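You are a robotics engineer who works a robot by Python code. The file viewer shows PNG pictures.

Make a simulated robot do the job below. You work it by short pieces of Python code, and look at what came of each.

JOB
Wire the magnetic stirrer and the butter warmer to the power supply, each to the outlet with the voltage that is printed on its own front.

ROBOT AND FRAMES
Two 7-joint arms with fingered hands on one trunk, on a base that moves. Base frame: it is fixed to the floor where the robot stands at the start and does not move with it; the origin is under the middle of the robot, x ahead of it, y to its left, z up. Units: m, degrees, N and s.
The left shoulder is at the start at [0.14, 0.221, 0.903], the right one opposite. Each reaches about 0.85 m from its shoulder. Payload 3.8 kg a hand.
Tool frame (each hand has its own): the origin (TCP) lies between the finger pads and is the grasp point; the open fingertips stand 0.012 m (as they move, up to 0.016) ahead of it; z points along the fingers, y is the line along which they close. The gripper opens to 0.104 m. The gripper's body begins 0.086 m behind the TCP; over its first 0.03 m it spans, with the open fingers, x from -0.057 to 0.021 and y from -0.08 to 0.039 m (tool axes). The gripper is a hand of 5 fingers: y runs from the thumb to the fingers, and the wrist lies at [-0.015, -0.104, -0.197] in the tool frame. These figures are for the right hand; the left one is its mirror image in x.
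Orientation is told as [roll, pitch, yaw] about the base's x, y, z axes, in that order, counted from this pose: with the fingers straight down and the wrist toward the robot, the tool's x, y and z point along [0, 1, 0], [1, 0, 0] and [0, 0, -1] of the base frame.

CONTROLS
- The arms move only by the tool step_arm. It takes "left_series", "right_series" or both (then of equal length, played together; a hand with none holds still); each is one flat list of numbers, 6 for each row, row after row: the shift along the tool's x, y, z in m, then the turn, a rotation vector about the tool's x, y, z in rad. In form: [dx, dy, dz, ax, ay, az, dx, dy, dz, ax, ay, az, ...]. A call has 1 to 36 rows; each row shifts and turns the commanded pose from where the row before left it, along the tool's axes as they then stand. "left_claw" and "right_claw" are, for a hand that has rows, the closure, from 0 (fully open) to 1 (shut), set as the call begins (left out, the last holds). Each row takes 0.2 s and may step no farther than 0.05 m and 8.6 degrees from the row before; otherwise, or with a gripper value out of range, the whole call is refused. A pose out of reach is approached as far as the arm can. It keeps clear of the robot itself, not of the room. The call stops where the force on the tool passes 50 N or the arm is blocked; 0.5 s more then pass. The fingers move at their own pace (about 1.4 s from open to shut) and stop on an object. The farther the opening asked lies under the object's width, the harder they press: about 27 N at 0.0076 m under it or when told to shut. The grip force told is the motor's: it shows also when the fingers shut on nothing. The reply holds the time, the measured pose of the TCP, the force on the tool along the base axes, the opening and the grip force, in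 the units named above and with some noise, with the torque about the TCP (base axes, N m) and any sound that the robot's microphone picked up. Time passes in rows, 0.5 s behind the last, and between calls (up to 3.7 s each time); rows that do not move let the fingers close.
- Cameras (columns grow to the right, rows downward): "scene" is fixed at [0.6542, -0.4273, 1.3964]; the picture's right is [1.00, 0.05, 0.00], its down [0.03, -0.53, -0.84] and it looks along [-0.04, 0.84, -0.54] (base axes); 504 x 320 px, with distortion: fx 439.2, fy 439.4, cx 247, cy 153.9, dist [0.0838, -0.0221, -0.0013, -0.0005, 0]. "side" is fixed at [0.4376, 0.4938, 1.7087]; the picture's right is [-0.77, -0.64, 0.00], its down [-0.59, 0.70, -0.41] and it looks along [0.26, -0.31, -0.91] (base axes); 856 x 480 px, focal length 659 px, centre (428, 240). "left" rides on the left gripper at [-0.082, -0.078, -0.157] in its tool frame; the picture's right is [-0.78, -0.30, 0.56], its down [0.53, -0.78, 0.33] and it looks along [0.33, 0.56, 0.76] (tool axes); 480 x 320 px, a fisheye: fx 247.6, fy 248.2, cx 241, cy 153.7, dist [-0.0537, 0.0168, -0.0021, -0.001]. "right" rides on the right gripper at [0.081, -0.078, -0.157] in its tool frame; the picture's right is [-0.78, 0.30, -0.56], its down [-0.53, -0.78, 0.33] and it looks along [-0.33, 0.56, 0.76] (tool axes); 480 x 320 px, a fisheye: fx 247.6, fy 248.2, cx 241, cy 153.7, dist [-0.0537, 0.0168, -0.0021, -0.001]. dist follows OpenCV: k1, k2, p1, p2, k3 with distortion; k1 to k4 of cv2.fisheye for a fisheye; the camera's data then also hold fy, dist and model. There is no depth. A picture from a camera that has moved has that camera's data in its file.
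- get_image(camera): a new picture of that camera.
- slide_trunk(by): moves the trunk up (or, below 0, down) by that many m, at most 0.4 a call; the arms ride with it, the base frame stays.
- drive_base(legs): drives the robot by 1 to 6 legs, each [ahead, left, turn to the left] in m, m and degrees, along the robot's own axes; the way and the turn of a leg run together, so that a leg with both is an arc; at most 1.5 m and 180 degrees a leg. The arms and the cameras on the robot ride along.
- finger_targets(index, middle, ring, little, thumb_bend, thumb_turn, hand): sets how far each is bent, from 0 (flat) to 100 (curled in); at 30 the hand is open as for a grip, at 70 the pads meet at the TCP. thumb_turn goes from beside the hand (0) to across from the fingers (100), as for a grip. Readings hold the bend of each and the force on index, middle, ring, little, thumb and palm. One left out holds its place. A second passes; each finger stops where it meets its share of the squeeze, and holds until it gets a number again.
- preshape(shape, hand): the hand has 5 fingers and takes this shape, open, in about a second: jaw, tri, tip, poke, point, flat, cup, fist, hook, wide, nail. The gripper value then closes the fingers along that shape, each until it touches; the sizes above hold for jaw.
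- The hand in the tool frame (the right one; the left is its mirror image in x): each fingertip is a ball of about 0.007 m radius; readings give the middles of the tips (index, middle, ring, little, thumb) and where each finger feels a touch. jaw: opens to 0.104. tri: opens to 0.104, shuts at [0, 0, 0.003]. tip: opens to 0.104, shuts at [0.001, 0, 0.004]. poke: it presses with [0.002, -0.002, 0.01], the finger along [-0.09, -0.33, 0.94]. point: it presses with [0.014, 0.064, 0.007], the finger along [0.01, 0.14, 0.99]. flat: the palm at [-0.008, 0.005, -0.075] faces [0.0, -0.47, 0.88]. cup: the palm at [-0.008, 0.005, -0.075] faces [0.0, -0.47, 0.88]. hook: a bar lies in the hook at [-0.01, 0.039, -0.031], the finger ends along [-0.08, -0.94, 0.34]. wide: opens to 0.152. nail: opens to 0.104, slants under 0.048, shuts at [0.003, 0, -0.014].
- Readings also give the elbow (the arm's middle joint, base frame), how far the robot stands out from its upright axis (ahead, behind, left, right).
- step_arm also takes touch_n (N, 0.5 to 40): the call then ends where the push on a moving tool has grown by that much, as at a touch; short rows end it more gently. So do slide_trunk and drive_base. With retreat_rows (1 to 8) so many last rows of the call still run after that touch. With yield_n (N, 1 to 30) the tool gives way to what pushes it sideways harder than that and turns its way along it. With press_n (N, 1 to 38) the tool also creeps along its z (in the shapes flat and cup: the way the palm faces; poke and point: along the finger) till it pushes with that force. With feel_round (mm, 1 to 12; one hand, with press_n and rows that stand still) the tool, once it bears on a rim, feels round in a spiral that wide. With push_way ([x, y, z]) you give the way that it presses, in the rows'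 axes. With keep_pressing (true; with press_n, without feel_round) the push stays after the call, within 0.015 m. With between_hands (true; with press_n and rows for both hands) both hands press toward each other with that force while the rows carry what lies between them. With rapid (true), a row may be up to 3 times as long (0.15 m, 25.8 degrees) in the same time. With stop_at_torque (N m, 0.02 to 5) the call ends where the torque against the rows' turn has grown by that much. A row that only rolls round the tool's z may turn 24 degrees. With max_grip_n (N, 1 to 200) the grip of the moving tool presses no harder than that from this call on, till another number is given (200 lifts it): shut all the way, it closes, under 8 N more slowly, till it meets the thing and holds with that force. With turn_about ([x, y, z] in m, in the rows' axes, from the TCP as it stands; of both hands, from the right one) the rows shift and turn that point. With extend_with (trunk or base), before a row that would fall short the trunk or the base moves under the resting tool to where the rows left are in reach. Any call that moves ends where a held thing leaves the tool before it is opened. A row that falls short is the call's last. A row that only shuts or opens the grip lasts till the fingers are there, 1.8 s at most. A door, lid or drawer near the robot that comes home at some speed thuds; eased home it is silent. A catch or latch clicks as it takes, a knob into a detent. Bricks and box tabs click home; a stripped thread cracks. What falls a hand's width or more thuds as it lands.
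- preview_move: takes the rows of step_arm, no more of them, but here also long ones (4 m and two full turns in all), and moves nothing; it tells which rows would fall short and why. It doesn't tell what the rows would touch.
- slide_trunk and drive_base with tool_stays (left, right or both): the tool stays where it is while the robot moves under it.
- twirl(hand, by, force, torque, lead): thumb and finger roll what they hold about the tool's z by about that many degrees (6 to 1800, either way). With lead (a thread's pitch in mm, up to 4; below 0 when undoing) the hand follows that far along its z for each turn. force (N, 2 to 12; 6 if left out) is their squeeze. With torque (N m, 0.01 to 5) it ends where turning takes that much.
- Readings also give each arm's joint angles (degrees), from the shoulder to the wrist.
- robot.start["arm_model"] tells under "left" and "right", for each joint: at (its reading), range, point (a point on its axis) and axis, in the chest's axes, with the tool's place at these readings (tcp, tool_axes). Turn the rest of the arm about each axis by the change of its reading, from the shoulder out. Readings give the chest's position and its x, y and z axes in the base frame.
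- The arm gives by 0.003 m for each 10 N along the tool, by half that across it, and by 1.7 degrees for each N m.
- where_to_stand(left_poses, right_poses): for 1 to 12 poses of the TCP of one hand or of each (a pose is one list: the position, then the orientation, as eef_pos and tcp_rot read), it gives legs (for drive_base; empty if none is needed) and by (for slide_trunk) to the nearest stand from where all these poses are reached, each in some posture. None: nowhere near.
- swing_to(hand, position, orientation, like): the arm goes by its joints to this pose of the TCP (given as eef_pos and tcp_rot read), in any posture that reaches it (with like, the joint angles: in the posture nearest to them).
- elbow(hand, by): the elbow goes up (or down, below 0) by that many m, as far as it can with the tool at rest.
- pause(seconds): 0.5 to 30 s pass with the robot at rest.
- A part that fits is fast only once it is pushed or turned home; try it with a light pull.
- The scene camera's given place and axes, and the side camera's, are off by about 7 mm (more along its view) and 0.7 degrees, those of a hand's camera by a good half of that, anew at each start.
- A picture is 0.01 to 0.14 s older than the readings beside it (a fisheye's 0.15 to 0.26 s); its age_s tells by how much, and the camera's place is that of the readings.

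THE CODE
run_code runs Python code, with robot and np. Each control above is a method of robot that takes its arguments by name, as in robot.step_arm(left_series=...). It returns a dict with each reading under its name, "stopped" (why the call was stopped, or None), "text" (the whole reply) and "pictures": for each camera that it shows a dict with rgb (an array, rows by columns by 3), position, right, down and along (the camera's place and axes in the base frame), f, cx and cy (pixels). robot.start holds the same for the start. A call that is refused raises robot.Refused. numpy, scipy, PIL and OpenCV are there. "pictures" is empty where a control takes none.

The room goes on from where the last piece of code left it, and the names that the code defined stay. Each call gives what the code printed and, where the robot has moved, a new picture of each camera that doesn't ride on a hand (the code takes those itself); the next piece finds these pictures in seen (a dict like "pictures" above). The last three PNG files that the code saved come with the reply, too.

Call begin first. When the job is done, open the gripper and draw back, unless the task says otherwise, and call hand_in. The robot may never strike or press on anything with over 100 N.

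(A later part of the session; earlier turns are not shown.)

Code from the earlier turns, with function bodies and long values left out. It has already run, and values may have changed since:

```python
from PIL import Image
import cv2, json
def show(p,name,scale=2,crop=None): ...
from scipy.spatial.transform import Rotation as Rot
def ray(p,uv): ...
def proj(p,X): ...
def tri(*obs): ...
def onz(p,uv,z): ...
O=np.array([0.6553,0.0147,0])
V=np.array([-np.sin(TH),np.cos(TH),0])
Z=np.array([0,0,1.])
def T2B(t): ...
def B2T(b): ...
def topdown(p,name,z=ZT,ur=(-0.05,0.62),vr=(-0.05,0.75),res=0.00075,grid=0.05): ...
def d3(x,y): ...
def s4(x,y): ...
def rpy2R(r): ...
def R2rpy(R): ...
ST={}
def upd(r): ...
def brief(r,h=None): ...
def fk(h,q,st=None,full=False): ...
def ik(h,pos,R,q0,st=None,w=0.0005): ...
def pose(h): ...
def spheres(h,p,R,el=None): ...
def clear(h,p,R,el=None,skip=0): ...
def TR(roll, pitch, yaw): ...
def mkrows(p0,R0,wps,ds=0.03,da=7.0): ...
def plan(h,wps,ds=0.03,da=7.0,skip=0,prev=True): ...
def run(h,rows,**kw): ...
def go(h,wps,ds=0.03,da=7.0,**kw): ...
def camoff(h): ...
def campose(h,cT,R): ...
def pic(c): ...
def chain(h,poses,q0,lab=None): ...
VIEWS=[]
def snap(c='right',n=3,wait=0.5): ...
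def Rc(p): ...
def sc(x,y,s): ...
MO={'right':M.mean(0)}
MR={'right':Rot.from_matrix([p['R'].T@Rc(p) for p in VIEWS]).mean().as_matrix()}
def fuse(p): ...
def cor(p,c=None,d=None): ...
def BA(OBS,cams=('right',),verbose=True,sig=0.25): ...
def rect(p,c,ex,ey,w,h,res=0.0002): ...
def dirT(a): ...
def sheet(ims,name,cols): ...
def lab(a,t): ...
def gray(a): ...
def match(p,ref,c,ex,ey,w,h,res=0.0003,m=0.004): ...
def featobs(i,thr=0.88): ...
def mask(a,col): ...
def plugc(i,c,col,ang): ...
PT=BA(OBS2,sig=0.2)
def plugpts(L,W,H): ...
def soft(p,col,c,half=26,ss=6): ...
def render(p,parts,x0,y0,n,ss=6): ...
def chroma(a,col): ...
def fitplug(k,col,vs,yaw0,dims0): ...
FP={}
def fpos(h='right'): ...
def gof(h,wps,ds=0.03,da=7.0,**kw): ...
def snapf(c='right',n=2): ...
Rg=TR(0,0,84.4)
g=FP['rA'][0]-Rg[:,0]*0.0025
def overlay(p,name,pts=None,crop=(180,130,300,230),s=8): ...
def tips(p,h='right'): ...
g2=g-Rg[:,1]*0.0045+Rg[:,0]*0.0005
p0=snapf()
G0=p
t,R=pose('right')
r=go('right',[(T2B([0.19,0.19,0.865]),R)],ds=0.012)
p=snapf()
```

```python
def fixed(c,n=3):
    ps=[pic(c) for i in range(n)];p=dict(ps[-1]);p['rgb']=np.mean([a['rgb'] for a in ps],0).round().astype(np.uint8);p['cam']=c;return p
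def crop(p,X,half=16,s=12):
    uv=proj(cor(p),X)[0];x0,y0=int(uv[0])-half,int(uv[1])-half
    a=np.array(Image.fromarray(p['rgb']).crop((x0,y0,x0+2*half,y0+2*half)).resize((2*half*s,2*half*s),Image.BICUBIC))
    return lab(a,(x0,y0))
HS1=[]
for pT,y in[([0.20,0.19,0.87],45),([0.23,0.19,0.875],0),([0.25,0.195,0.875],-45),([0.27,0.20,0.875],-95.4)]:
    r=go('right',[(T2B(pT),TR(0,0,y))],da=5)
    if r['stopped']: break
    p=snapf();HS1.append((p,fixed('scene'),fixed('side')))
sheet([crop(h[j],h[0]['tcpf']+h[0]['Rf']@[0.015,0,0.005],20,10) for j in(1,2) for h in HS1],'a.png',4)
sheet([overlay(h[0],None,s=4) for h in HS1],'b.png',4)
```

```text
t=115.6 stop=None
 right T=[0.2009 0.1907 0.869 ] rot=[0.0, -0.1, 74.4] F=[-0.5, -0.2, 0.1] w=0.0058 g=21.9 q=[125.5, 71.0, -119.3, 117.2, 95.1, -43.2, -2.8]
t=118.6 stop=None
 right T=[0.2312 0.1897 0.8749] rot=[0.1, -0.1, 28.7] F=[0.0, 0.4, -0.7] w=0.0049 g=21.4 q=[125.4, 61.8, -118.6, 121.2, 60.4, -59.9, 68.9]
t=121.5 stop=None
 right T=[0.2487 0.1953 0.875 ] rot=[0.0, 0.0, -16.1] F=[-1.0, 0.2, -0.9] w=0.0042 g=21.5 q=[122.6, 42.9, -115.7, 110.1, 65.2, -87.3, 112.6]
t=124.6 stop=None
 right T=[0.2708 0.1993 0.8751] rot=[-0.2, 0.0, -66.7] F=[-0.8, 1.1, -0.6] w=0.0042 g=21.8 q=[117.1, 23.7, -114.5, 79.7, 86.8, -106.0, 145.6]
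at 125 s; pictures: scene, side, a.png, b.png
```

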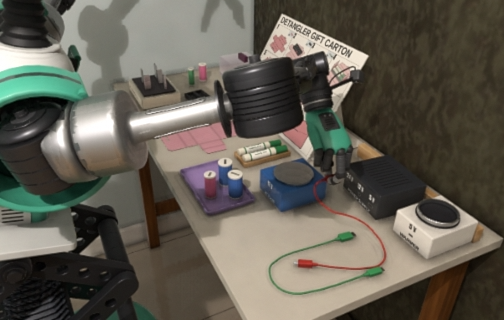

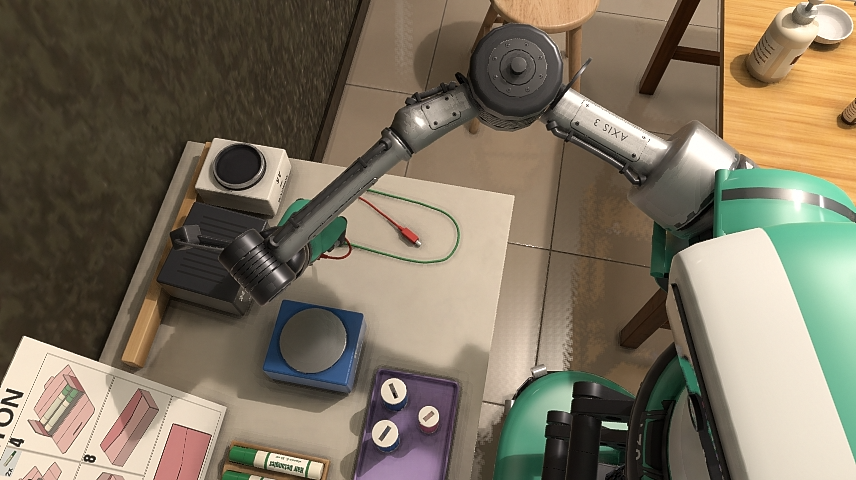

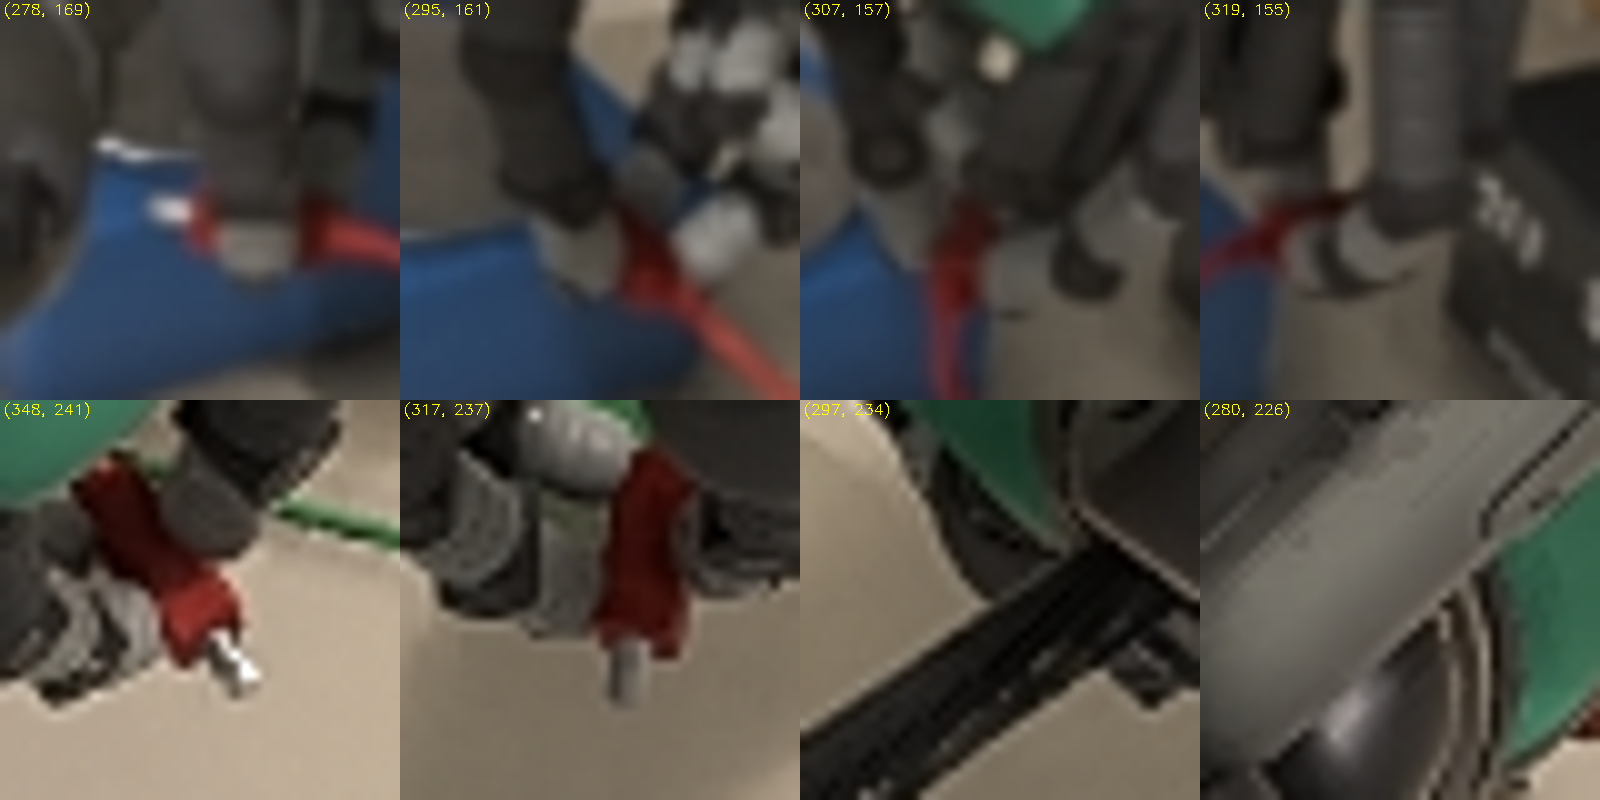

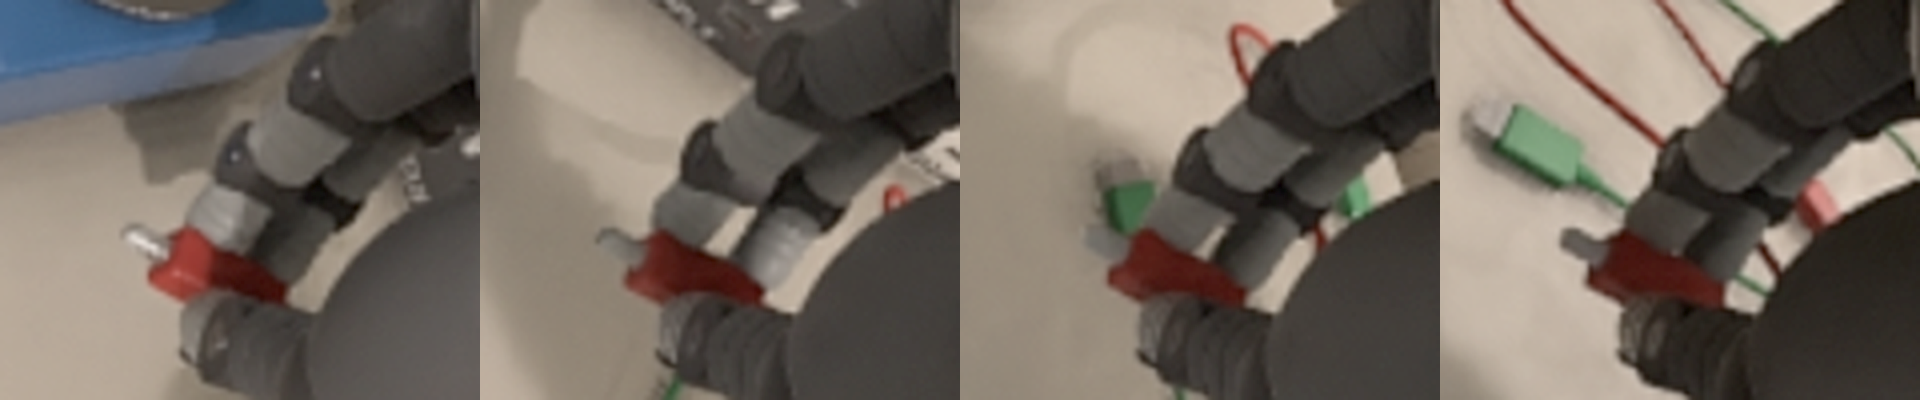

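```python
show(HS1[-1][1],'a.png',5,(240,140,480,310));show(HS1[-1][0],'b.png',3)
print(ST['right_fingertips'],ST.get('right_touch'),ST['right_finger forces'],B2T(ST['right_elbow']),B2T(ST['left_elbow']),B2T(ST['left_eef_pos']))
CAMR={'right':MR['right'],'left':np.diag([-1,1,1])@MR['right']@np.diag([-1,1,1])}
print(CAMR['left'].T)
def armsph(h,q):
    p,R,P=fk(h,q,full=True);s=spheres(h,p,R,P[3])
    for t in(0.33,0.66): s.append((P[3]+(P[1]-P[3])*t,0.055))
    return s
def armdist(s1,s2): return min(np.linalg.norm(a-b)-r-t for a,r in s1 for b,t in s2)
def viewsearch(target,rposes,sample,n=4000,seed=0,top=6,minclear=0.025,seeds=None):
    rng=np.random.default_rng(seed);out=[]
    RS=[]
    for p,R in rposes:
        q,e,ea=ik('right',p,R,ST['right_joint angles']);RS+=armsph('right',q)
    for i in range(n):
        c=sample(rng);d=target-c;dist=np.linalg.norm(d);d/=dist
        ax=np.radians(rng.uniform(15,42));ay=np.radians(rng.uniform(-22,25))
        dc=np.array([np.sin(ax)*np.cos(ay),np.sin(ay),np.cos(ax)*np.cos(ay)])
        R0=Rot.align_vectors([d],[dc])[0].as_matrix();Rcam=Rot.from_rotvec(d*rng.uniform(-np.pi,np.pi)).as_matrix()@R0
        R=Rcam@CAMR['left'].T;p=c-R@camoff('left')
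        cl=clear('left',p,R)[0]
        if cl<minclear: continue
        ad=armdist(spheres('left',p,R),RS)
        if ad<0.03: continue
        out.append((min(cl,0.04)+min(ad,0.06)-0.3*dist,p,R,c,dist))
    out.sort(key=lambda a:-a[0]);res=[]
    for s,p,R,c,dist in out[:60]:
        for q0 in seeds or ([60,30,20,80,-30,60,-60],[60,30,20,80,30,-60,60],[60,30,20,80,100,-60,-60],[60,30,20,80,-100,60,60]):
            q,e,ea=ik('left',p,R,q0)
            if e>0.001 or ea>0.5: continue
            S=armsph('left',q);cl=clear('left',p,R,fk('left',q,full=True)[2][3]);ad=armdist(S,RS)
            if cl[0]>minclear and ad>0.03:
                res.append((p,R,q));print(len(res)-1,'cam',B2T(c),'tcp',B2T(p),'rpy',(R2rpy(R)-[0,0,29]).round(),'d',round(dist,3),cl,round(ad,3),q.round());break
        if len(res)>=top: break
    return res
Rp=TR(0,0,-95.4)
res=viewsearch(T2B([0.33,0.213,0.79]),[(T2B([0.33,0.213,0.795]),Rp),(T2B([0.33,0.17,0.795]),Rp),pose('right')],lambda g:T2B([g.uniform(0.1,0.42),g.uniform(0.05,0.45),g.uniform(0.80,0.9)]),n=6000)
```

```text
[[0.0074, 0.0081, 0.0037], [-0.0076, 0.0089, 0.003], [-0.0251, -0.0046, -0.066], [-0.0374, -0.0049, -0.0718], [-0.0009, -0.0124, 0.0023]] [[0.0073, 0.0049, 0.0042], [-0.0084, 0.0052, 0.004], None, None, [-0.0007, -0.0064, 0.003]] [11.0, 9.9, 0.1, 0.0, 21.1, 0.0] [0.0382 0.0772 1.1465] [-0.1179  0.8821  1.1475] [0.1655 0.7691 1.2105]
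[[-0.7761 -0.2963  0.5566]
 [ 0.5352 -0.7763  0.3331]
 [ 0.3334  0.5564  0.7611]]
0 cam [0.1352 0.3089 0.8861] tcp [0.1936 0.1275 0.8523] rpy [145.  76. -79.] d 0.237 (np.float64(0.0357), 'spools', 5) 0.056 [  51.    1.  -74.   95.   -0.  -49. -129.]
1 cam [0.1303 0.3312 0.8962] tcp [0.1889 0.1519 0.853 ] rpy [ 123.   78. -100.] d 0.255 (np.float64(0.0455), 'spools', 5) 0.055 [  53.    5.  -73.  100.    6.  -55. -128.]
2 cam [0.1154 0.2169 0.8276] tcp [0.2674 0.0975 0.8379] rpy [ 96.  47. -88.] d 0.218 (np.float64(0.0408), 'table', 5) 0.037 [ 62. -21. -80.  60. -15. -53. -62.]
3 cam [0.1119 0.3531 0.8821] tcp [0.1878 0.1801 0.8398] rpy [ 100.   73. -115.] d 0.275 (np.float64(0.0316), 'spools', 5) 0.065 [  47.    6.  -70.  104.    4.  -59. -122.]
4 cam [0.1123 0.3627 0.8915] tcp [0.1744 0.1864 0.8416] rpy [  67.   49. -141.] d 0.283 (np.float64(0.0417), 'spools', 5) 0.053 [  56.    8.  -67.  105. -147.   63.   70.]
5 cam [0.1791 0.359  0.8757] tcp [0.1887 0.1662 0.8625] rpy [ 120.   67. -117.] d 0.227 (np.float64(0.0257), 'stir', 5) 0.046 [  37.    6.  -53.  102. -145.   45.   11.]
at 125 s; pictures: a.png, b.png
```

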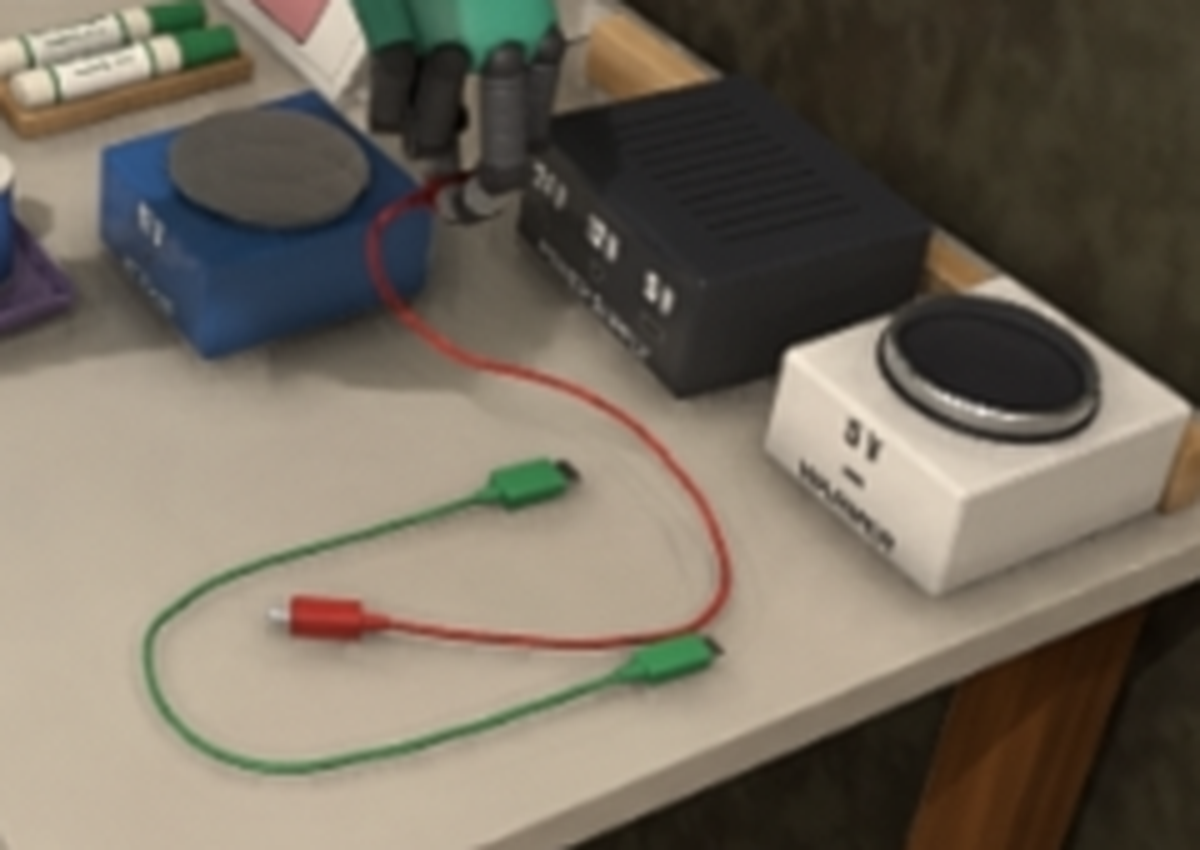

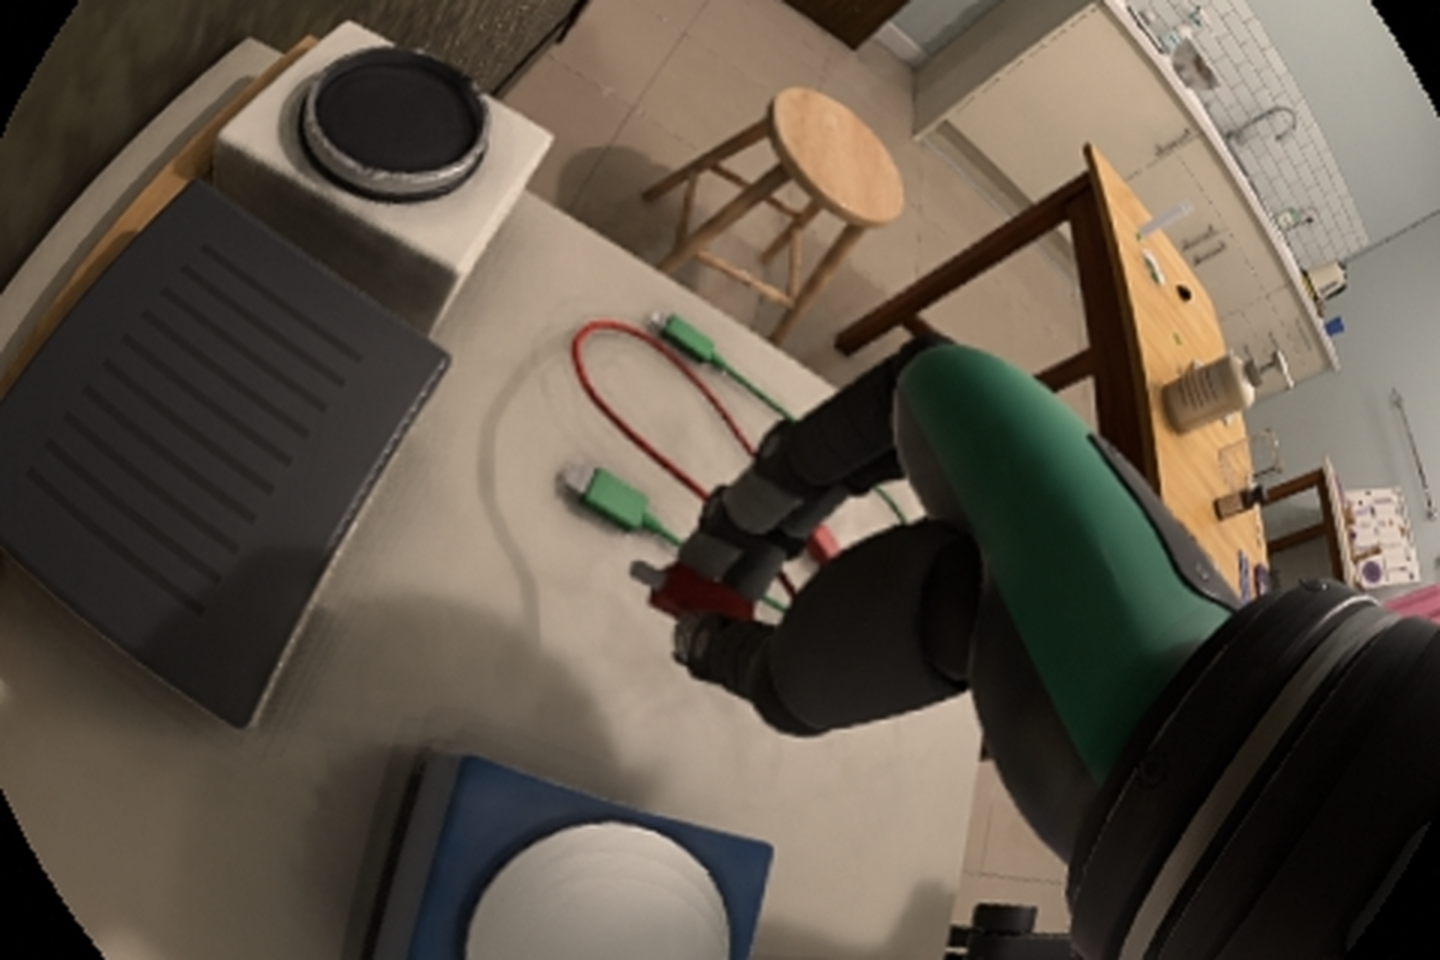

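```python
def toolcam(h='right'):
    p=dict(VIEWS[0]);p['position']=MO[h].copy();p['right'],p['down'],p['along']=MR[h].T;p['d']=np.zeros(6);return cor(p)
TC=toolcam()
CROP=(200,175,260,220);SS=16
def px(x,y): return ((x+0.5)/SS-0.5+CROP[0],(y+0.5)/SS-0.5+CROP[1])
def wire(p,pose6,dims,metal,gam=0.6,draw=True):
    im=np.array(Image.fromarray(p['rgb']).crop(CROP).resize(((CROP[2]-CROP[0])*SS,(CROP[3]-CROP[1])*SS),Image.BICUBIC));im=(255*(im/255.)**gam).astype(np.uint8)
    if not draw: return im
    c=np.array(pose6[:3]);R=Rot.from_euler('xyz',pose6[3:],degrees=True).as_matrix()
    def P(X): return np.round((proj(TC,c+np.array(X)@R.T)+0.5-CROP[:2])*SS).astype(np.int32)
    def box(x0,x1,W,H,col):
        r=[[-W/2,-H/2],[W/2,-H/2],[W/2,H/2],[-W/2,H/2]]
        for x in(x0,x1): cv2.polylines(im,[P([[x,*a] for a in r])],True,col,1,cv2.LINE_AA)
        for a in r: cv2.polylines(im,[P([[x0,*a],[x1,*a]])],False,col,1,cv2.LINE_AA)
    L,W,H=dims;box(-L/2,L/2,W,H,(0,255,255))
    if len(metal)==2:
        a=np.arange(24)*np.pi/12;ring=lambda x:[[x,metal[1]/2*np.cos(t),metal[1]/2*np.sin(t)] for t in a]
        cv2.polylines(im,[cv2.convexHull(P(ring(L/2)+ring(L/2+metal[0])))],True,(255,255,0),1,cv2.LINE_AA);cv2.polylines(im,[P(ring(L/2+metal[0]))],True,(255,255,0),1,cv2.LINE_AA)
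    else: box(L/2,L/2+metal[0],metal[1],metal[2],(255,255,0))
    return im
pre=VIEWS[[i for i,v in enumerate(VIEWS) if v is G0][0]-2]
c=pre['Rf'].T@(np.r_[FP['rA'][0][:2],0.7665]-pre['tcpf']);print(c)
DR=(0.028,0.012,0.012);MRD=(0.009,0.0055)
sheet([wire(pre,[*c,0,0,0],DR,MRD),wire(G0,[0.002,0,0.0056,0,0,-3.5],DR,MRD),wire(HS1[0][0],[0.002,0,0.0056,0,0,-3.5],DR,MRD),wire(HS1[-1][0],[0.002,-0.0005,0.0056,0,0,-2],DR,MRD)],'a.png',2)
```

```text
[0.0012 0.0041 0.0069]
at 125 s; pictures: a.png
```

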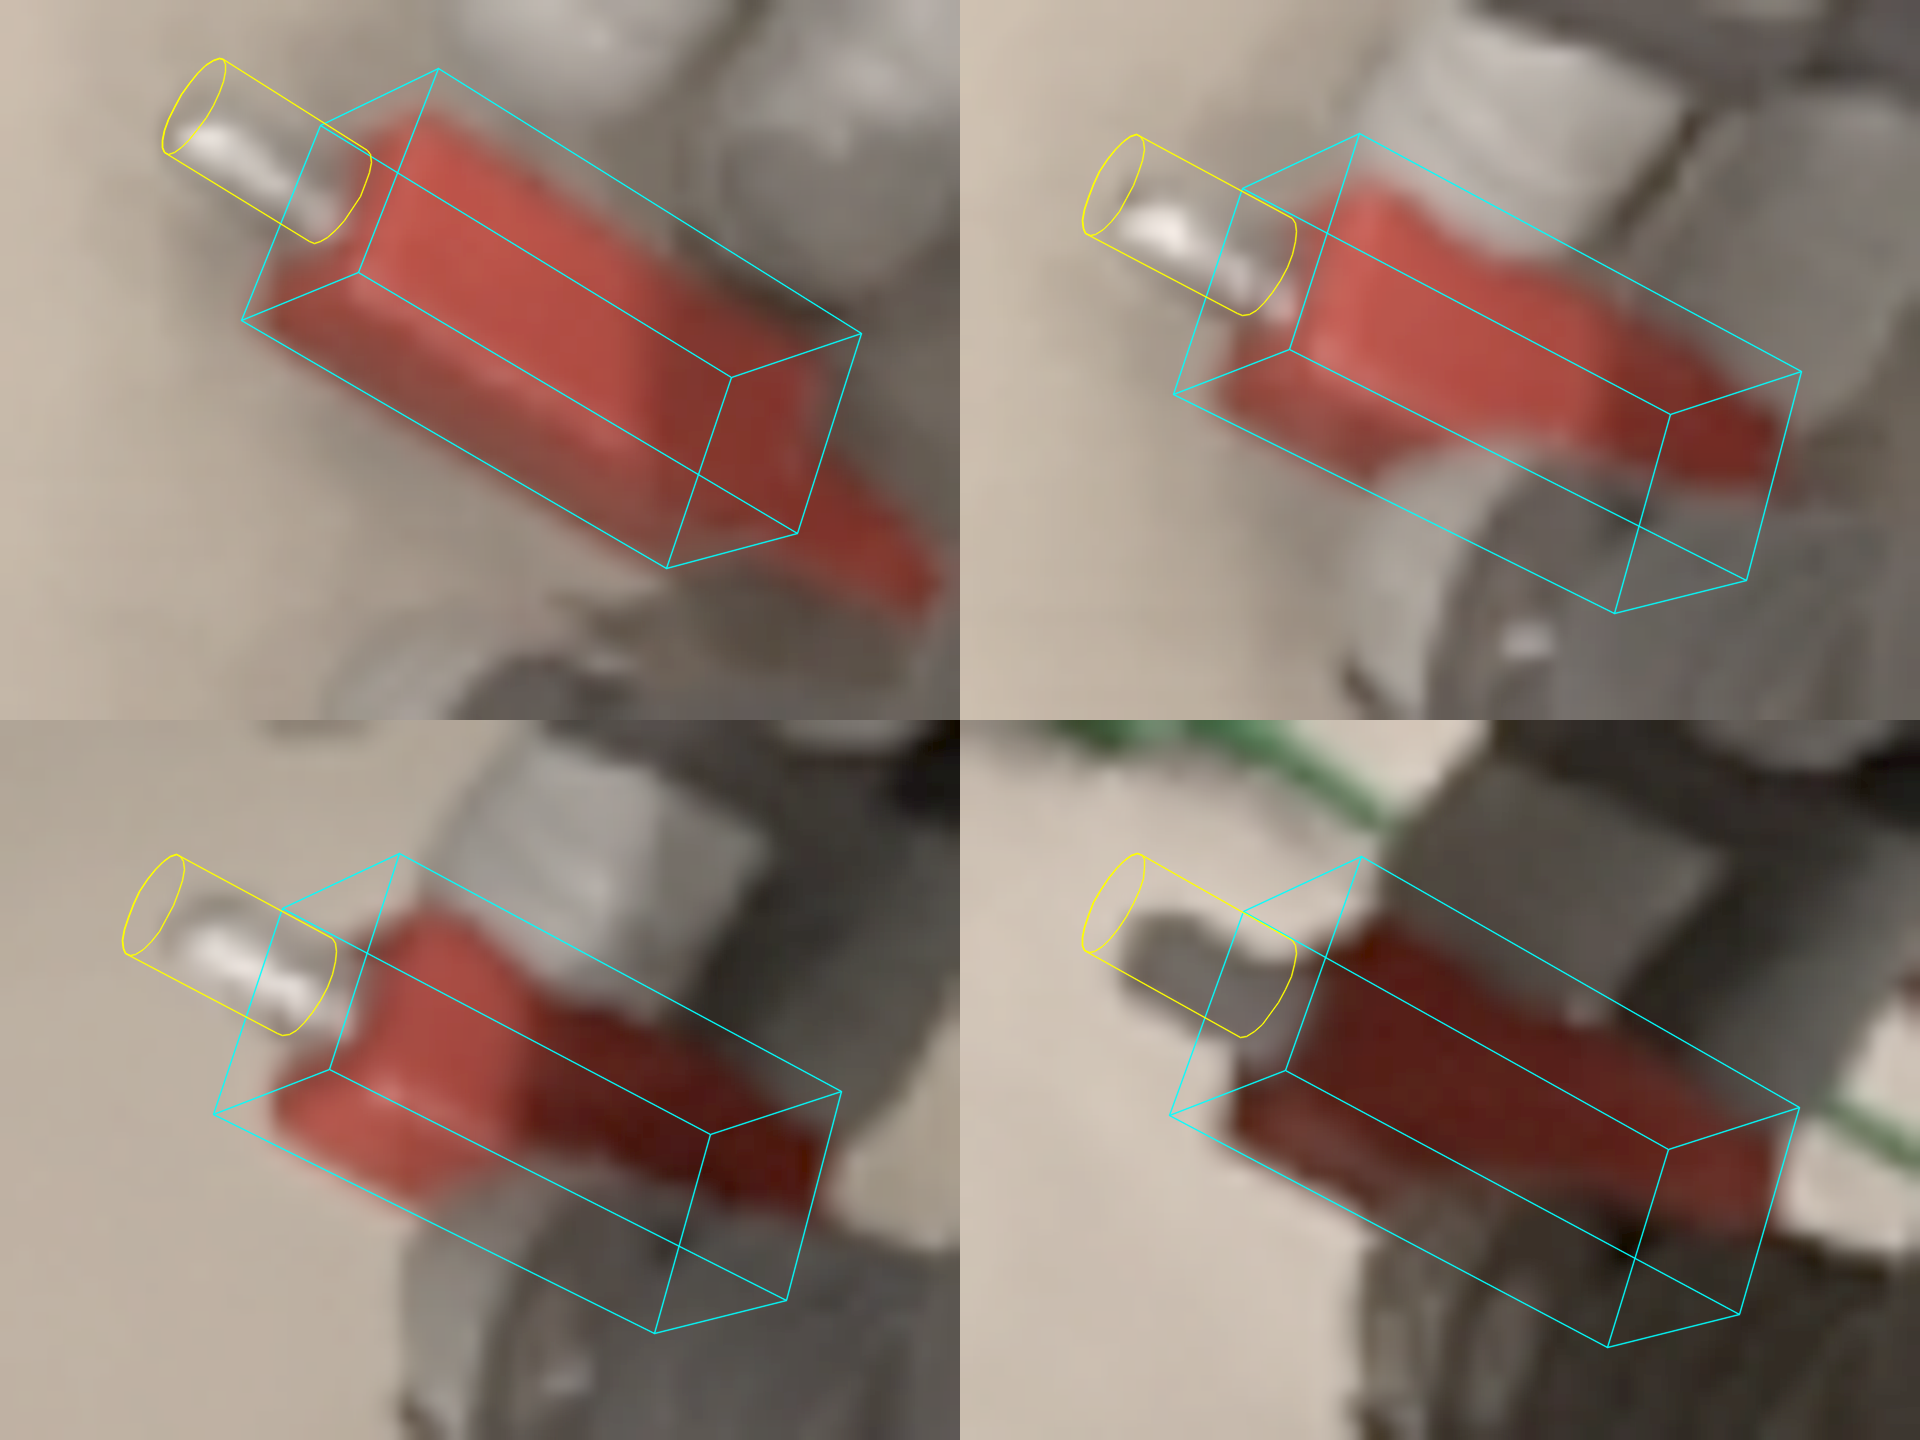

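```python
def tipz(xy,z):
    return onz(TC,px(*xy),z)
print(tipz((190,240),0.0056),tipz((330,305),0.0056))
def frame(a):  # socket frame: x inward, z down
    x=dirT(a);return np.array([x,np.cross(-Z,x),-Z]).T
def toolfor(sock,a,tip,rpy,depth,dy=0,dz=0):
    F=frame(a);R=F@Rot.from_euler('xyz',rpy,degrees=True).as_matrix().T
    return sock+F@np.array([depth,dy,dz])-R@tip,R
tipA=tipz((190,240),0.0056);rpyA=[0,0,-1.5];aP=-5.4
w=toolfor(PT['s12'],aP,tipA,rpyA,-0.010);print(B2T(w[0]),R2rpy(w[1]))
r=gof('right',[(w[0]+Z*0.075,w[1])],ds=0.012)
a=fixed('scene',1)
r=go('right',[(w[0]+Z*0.035,w[1])],ds=0.005,touch_n=4)
b=fixed('scene',1)
Image.fromarray(np.hstack([a['rgb'][150:310,250:480],b['rgb'][150:310,250:480]])).resize((1840,640),Image.LANCZOS).save('a.png')
```

```text
[ 0.022  -0.0029  0.0056] [ 0.0139 -0.002   0.0056]
[0.3316 0.212  0.7939] [  0.    0.  -67.9]
t=127.2 stop=None
 right T=[0.3308 0.2128 0.868 ] rot=[-0.2, -0.2, -67.7] F=[-0.7, 0.2, -0.1] w=0.0038 g=21.9 q=[111.4, 11.5, -113.7, 54.9, 84.3, -104.7, 134.6]
t=129.2 stop=None
 right T=[0.3316 0.2111 0.8297] rot=[0.3, 0.2, -68.1] F=[1.1, -0.5, -0.6] w=0.0042 g=22.0 q=[108.6, 10.7, -116.0, 53.4, 84.7, -100.8, 136.1]
at 129 s; pictures: scene, side, a.png
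```

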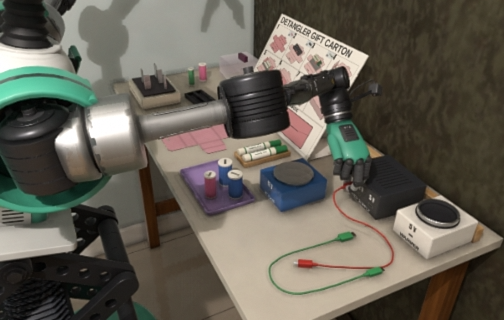

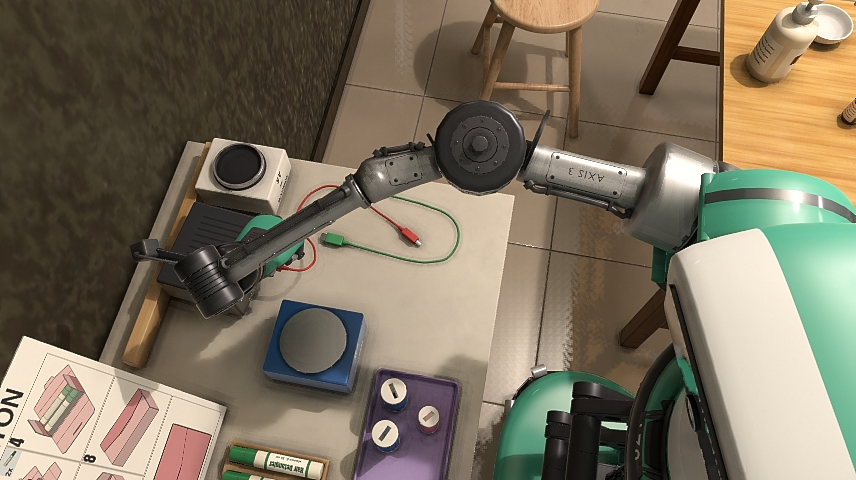

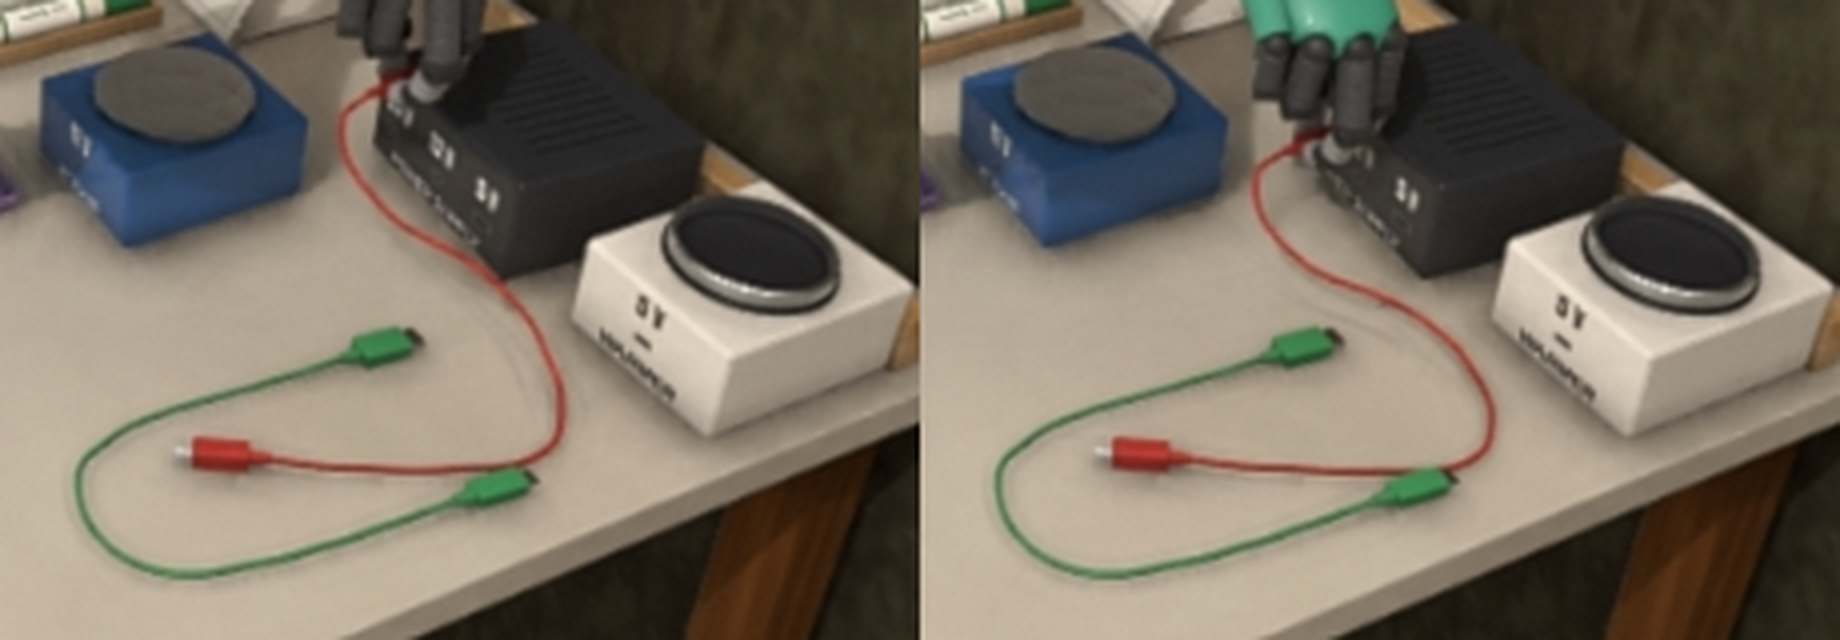

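```python
def settle(h,w,n=4,via=None,touch=4):
    # approach w through n small steps along 'via' (a base vector ending at w), averaging the measured error
    errs=[];rerr=[]
    p0,R0=fpos(h);cmd=p0.copy();Rc_=R0.copy();off=np.zeros(3)
    errs.append(np.zeros(3))
    for i in range(n):
        tgt=w[0]+via*(n-1-i)/max(n-1,1)-np.mean(errs,0)
        Rt=w[1] if not rerr else Rot.from_rotvec(-np.mean(rerr,0)).as_matrix()@w[1]
        rows,_=mkrows(cmd,Rc_,[(tgt,Rt)],0.005,3)
        r=robot.step_arm(**{h+'_series':rows.ravel().tolist()},touch_n=touch);upd(r)
        if r['stopped']: print('STOP',r['stopped']);brief(r,h);return None
        cmd,Rc_=tgt,Rt
        p,R=fpos(h);errs.append(p-cmd);rerr.append(Rot.from_matrix(R@Rc_.T).as_rotvec())
    est=cmd+np.mean(errs,0)
    print('errs mm',np.round([(B2T(e+O))*1000 for e in errs],1).tolist(),'est-target',np.round(B2T(est-w[0]+O)*1000,2),'rot err',np.degrees(Rot.from_matrix(R@w[1].T).as_rotvec()).round(2))
    return est
est=settle('right',w,5,Z*0.02)
p=snapf();print(ST['right_mean force'],ST.get('right_touch'),ST['right_fingertips'])
Image.fromarray(wire(p,[0.0,-0.0018,0.0056,0,0,-1.5],(0.026,0.011,0.011),MRD,0.5)).save('a.png');show(p,'b.png',3)
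```

```text
errs mm [[0.0, 0.0, 0.0], [0.5, 0.8, -0.4], [-0.2, -0.7, -1.5], [0.9, -1.0, -0.7], [1.2, 0.8, 0.1], [1.5, 0.2, -0.7]] est-target [ 0.17  0.04 -0.03] rot err [-0.19 -0.11 -0.26]
[0.13, 0.03, -0.46] [[0.0087, 0.0044, 0.0036], [-0.0102, 0.0072, 0.0039], None, None, [-0.0013, -0.0061, 0.0031]] [[0.0089, 0.0092, 0.0039], [-0.0095, 0.0113, 0.0034], [-0.0251, -0.0046, -0.066], [-0.0374, -0.0049, -0.0718], [-0.0009, -0.0108, 0.0023]]
at 137 s; pictures: scene, side, a.png, b.png
```

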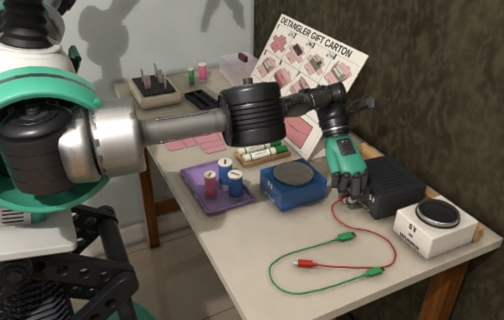

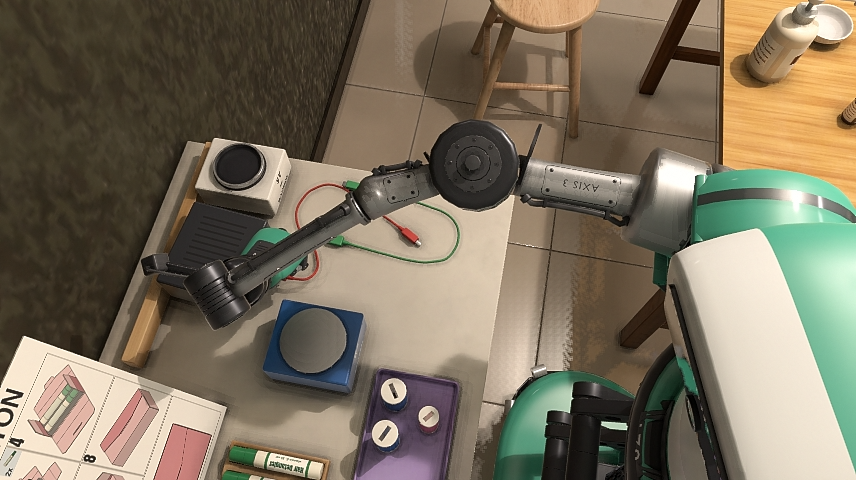

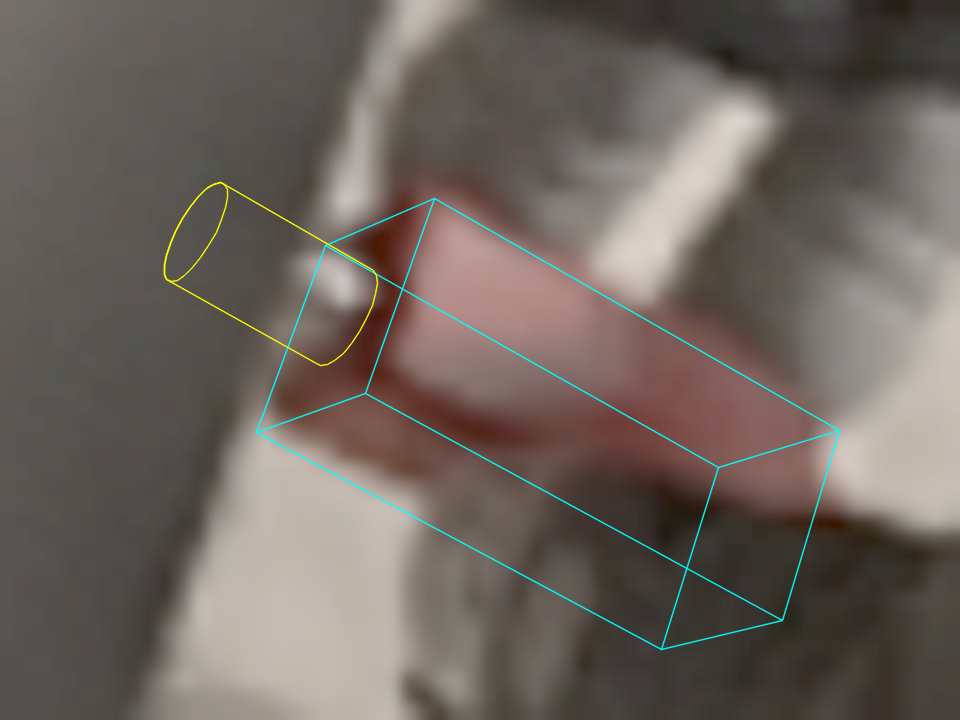

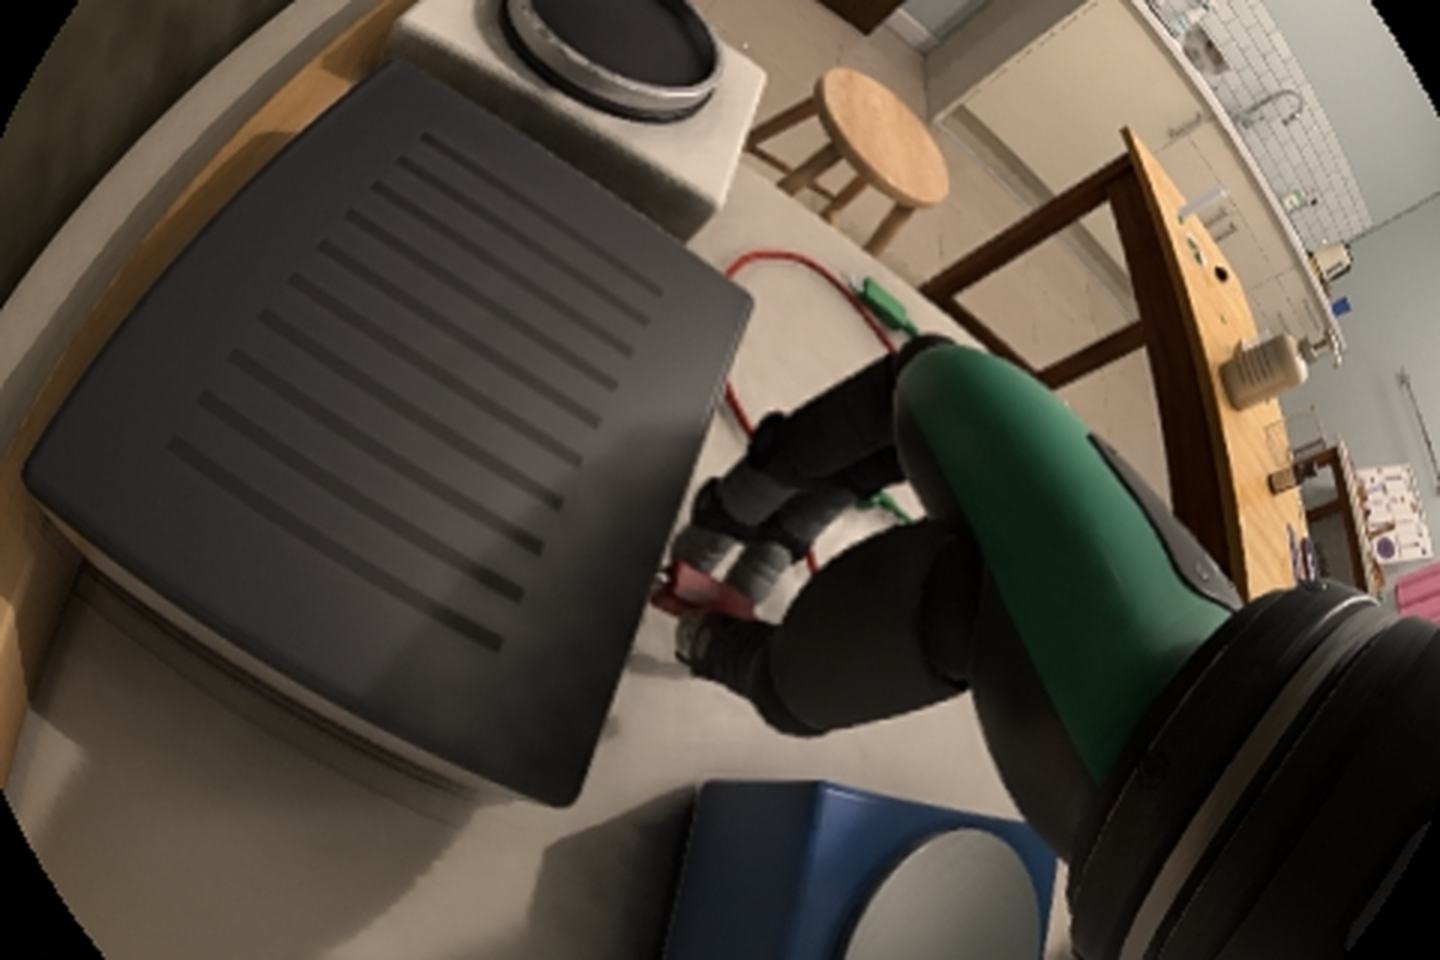

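```python
def rel(h,dp=None,rv=None,n=1,**kw):
    R=pose(h)[1];dp=np.zeros(3) if dp is None else np.array(dp);rv=np.zeros(3) if rv is None else np.array(rv)
    rows,_=mkrows(np.zeros(3),R,[(dp*(i+1)/n,Rot.from_rotvec(rv*(i+1)/n).as_matrix()@R) for i in range(n)],0.05,8)
    r=robot.step_arm(**{h+'_series':rows.ravel().tolist()},**kw);upd(r);return r
def tipstate(sock,a,tip,h='right'):
    p,R=fpos(h);F=frame(a)
    print('tip(depth,right,down) mm',np.round(F.T@(p+R@tip-sock)*1000,1),'F',np.round(F.T@np.array(ST[h+'_mean force']),1),'fing',ST[h+'_finger forces'],ST.get(h+'_touch'))
def extra(r):
    ls=[l for l in r['text'].split('\n') if not l.startswith(('left_','right_','trunk','robot x','stands','chest','clock'))]
    print(r['stopped'],'|',' / '.join(ls))
tipA=np.array([0.022,-0.0025,0.0056]);rpyA=[0,0,-4]
w2=toolfor(PT['s12'],aP,tipA,rpyA,-0.010)
r=rel('right',w2[0]-w[0],Rot.from_matrix(w2[1]@w[1].T).as_rotvec(),2)
tipstate(PT['s12'],aP,tipA)
r=rel('right',dirT(aP)*0.017,n=24,touch_n=4);extra(r)
tipstate(PT['s12'],aP,tipA)
```

```text
tip(depth,right,down) mm [-10.1   0.1  -0.8] F [0.2 0.2 0. ] fing [11.2, 9.6, 0.0, 0.1, 20.8, 0.0] [[0.0072, 0.0055, 0.0039], [-0.0106, 0.0059, 0.0042], None, None, [-0.0007, -0.0056, 0.0029]]
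stopped in row 22 (right hand): the force on the tool changed by as much as was asked; the commanded pose now lies on the row's line, as far along as the tool got | right joints allow a turn about the tool's z of: [10.0, -120.0] / stopped in row 22 (right hand): the force on the tool changed by as much as was asked; the commanded pose now lies on the row's line, as far along as the tool got
tip(depth,right,down) mm [2.4 0.1 0.5] F [-2.3  0.  -0.4] fing [11.2, 10.7, 0.1, 0.0, 22.5, 0.1] [[0.0103, 0.0038, 0.0042], [-0.0123, 0.0061, 0.0025], None, None, [-0.0006, -0.0072, 0.0025]]
at 144 s; pictures: scene, side
```

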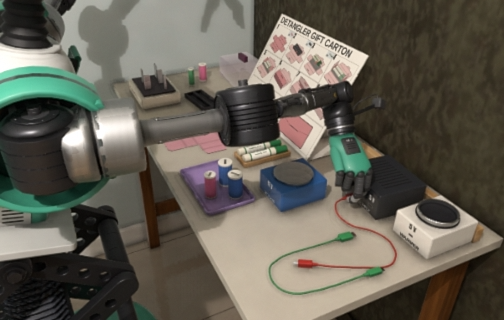

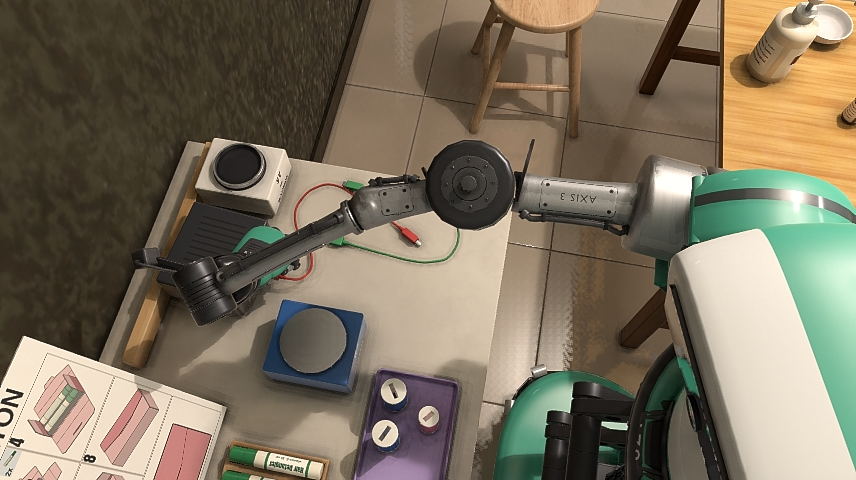

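```python
p=snapf();Image.fromarray(wire(p,[0.0,-0.001,0.0056,0,0,-4],(0.026,0.011,0.011),MRD,0.5)).save('a.png');print(ST['right_fingertips'])
F=frame(aP)
for d in [[0,0.0015,0],[0,-0.003,0],[0,0.0015,0],[0,0,0.0015],[0,0,-0.003],[0,0,0.0015]]:
    r=rel('right',F@np.array(d),n=2);print(d,end=' ');tipstate(PT['s12'],aP,tipA)
```

```text
[[0.0101, 0.0092, 0.0049], [-0.0078, 0.0107, 0.0037], [-0.0251, -0.0046, -0.066], [-0.0374, -0.0049, -0.0718], [-0.0008, -0.0109, 0.0039]]
[0, 0.0015, 0] tip(depth,right,down) mm [2.6 0.  0.3] F [-2.8 -1.2  0.2] fing [9.2, 10.0, 0.0, 0.1, 21.3, 0.0] [[0.0098, 0.0039, 0.0038], [-0.0108, 0.0064, 0.003], None, None, [0.0003, -0.007, 0.0034]]
[0, -0.003, 0] tip(depth,right,down) mm [ 2.9 -1.4 -0.6] F [-2.3 -0.9 -0.5] fing [11.1, 9.4, 0.0, 0.1, 22.0, 0.0] [[0.008, 0.0047, 0.0037], [-0.0097, 0.0055, 0.0022], None, None, [0.0002, -0.0079, 0.0027]]
[0, 0.0015, 0] tip(depth,right,down) mm [ 2.8 -1.3 -0.6] F [-1.7 -1.4 -0.4] fing [10.9, 9.3, 0.1, 0.0, 22.1, 0.1] [[0.0079, 0.0051, 0.0041], [-0.0102, 0.0067, 0.0027], None, None, [-0.0002, -0.0064, 0.003]]
[0, 0, 0.0015] tip(depth,right,down) mm [ 3.3 -0.2 -0.3] F [-3.1 -1.4 -1.5] fing [11.1, 9.4, 0.0, 0.1, 22.2, 0.1] [[0.0084, 0.0052, 0.0039], [-0.0096, 0.0062, 0.0029], None, None, [0.0001, -0.007, 0.0027]]
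[0, 0, -0.003] tip(depth,right,down) mm [ 3.5  0.1 -2.1] F [-1.1 -2.   1.5] fing [9.5, 9.9, 0.1, 0.0, 21.8, 0.0] [[0.0079, 0.0036, 0.0037], [-0.0102, 0.0064, 0.0035], None, None, [-0.0006, -0.0069, 0.0025]]
[0, 0, 0.0015] tip(depth,right,down) mm [ 2.4 -0.3 -0.5] F [-0.7 -2.   0.2] fing [10.3, 9.5, 0.0, 0.1, 22.1, 0.0] [[0.0082, 0.0028, 0.0043], [-0.01, 0.0068, 0.0034], None, None, [-0.0003, -0.007, 0.0031]]
at 152 s; pictures: scene, side, a.png
```

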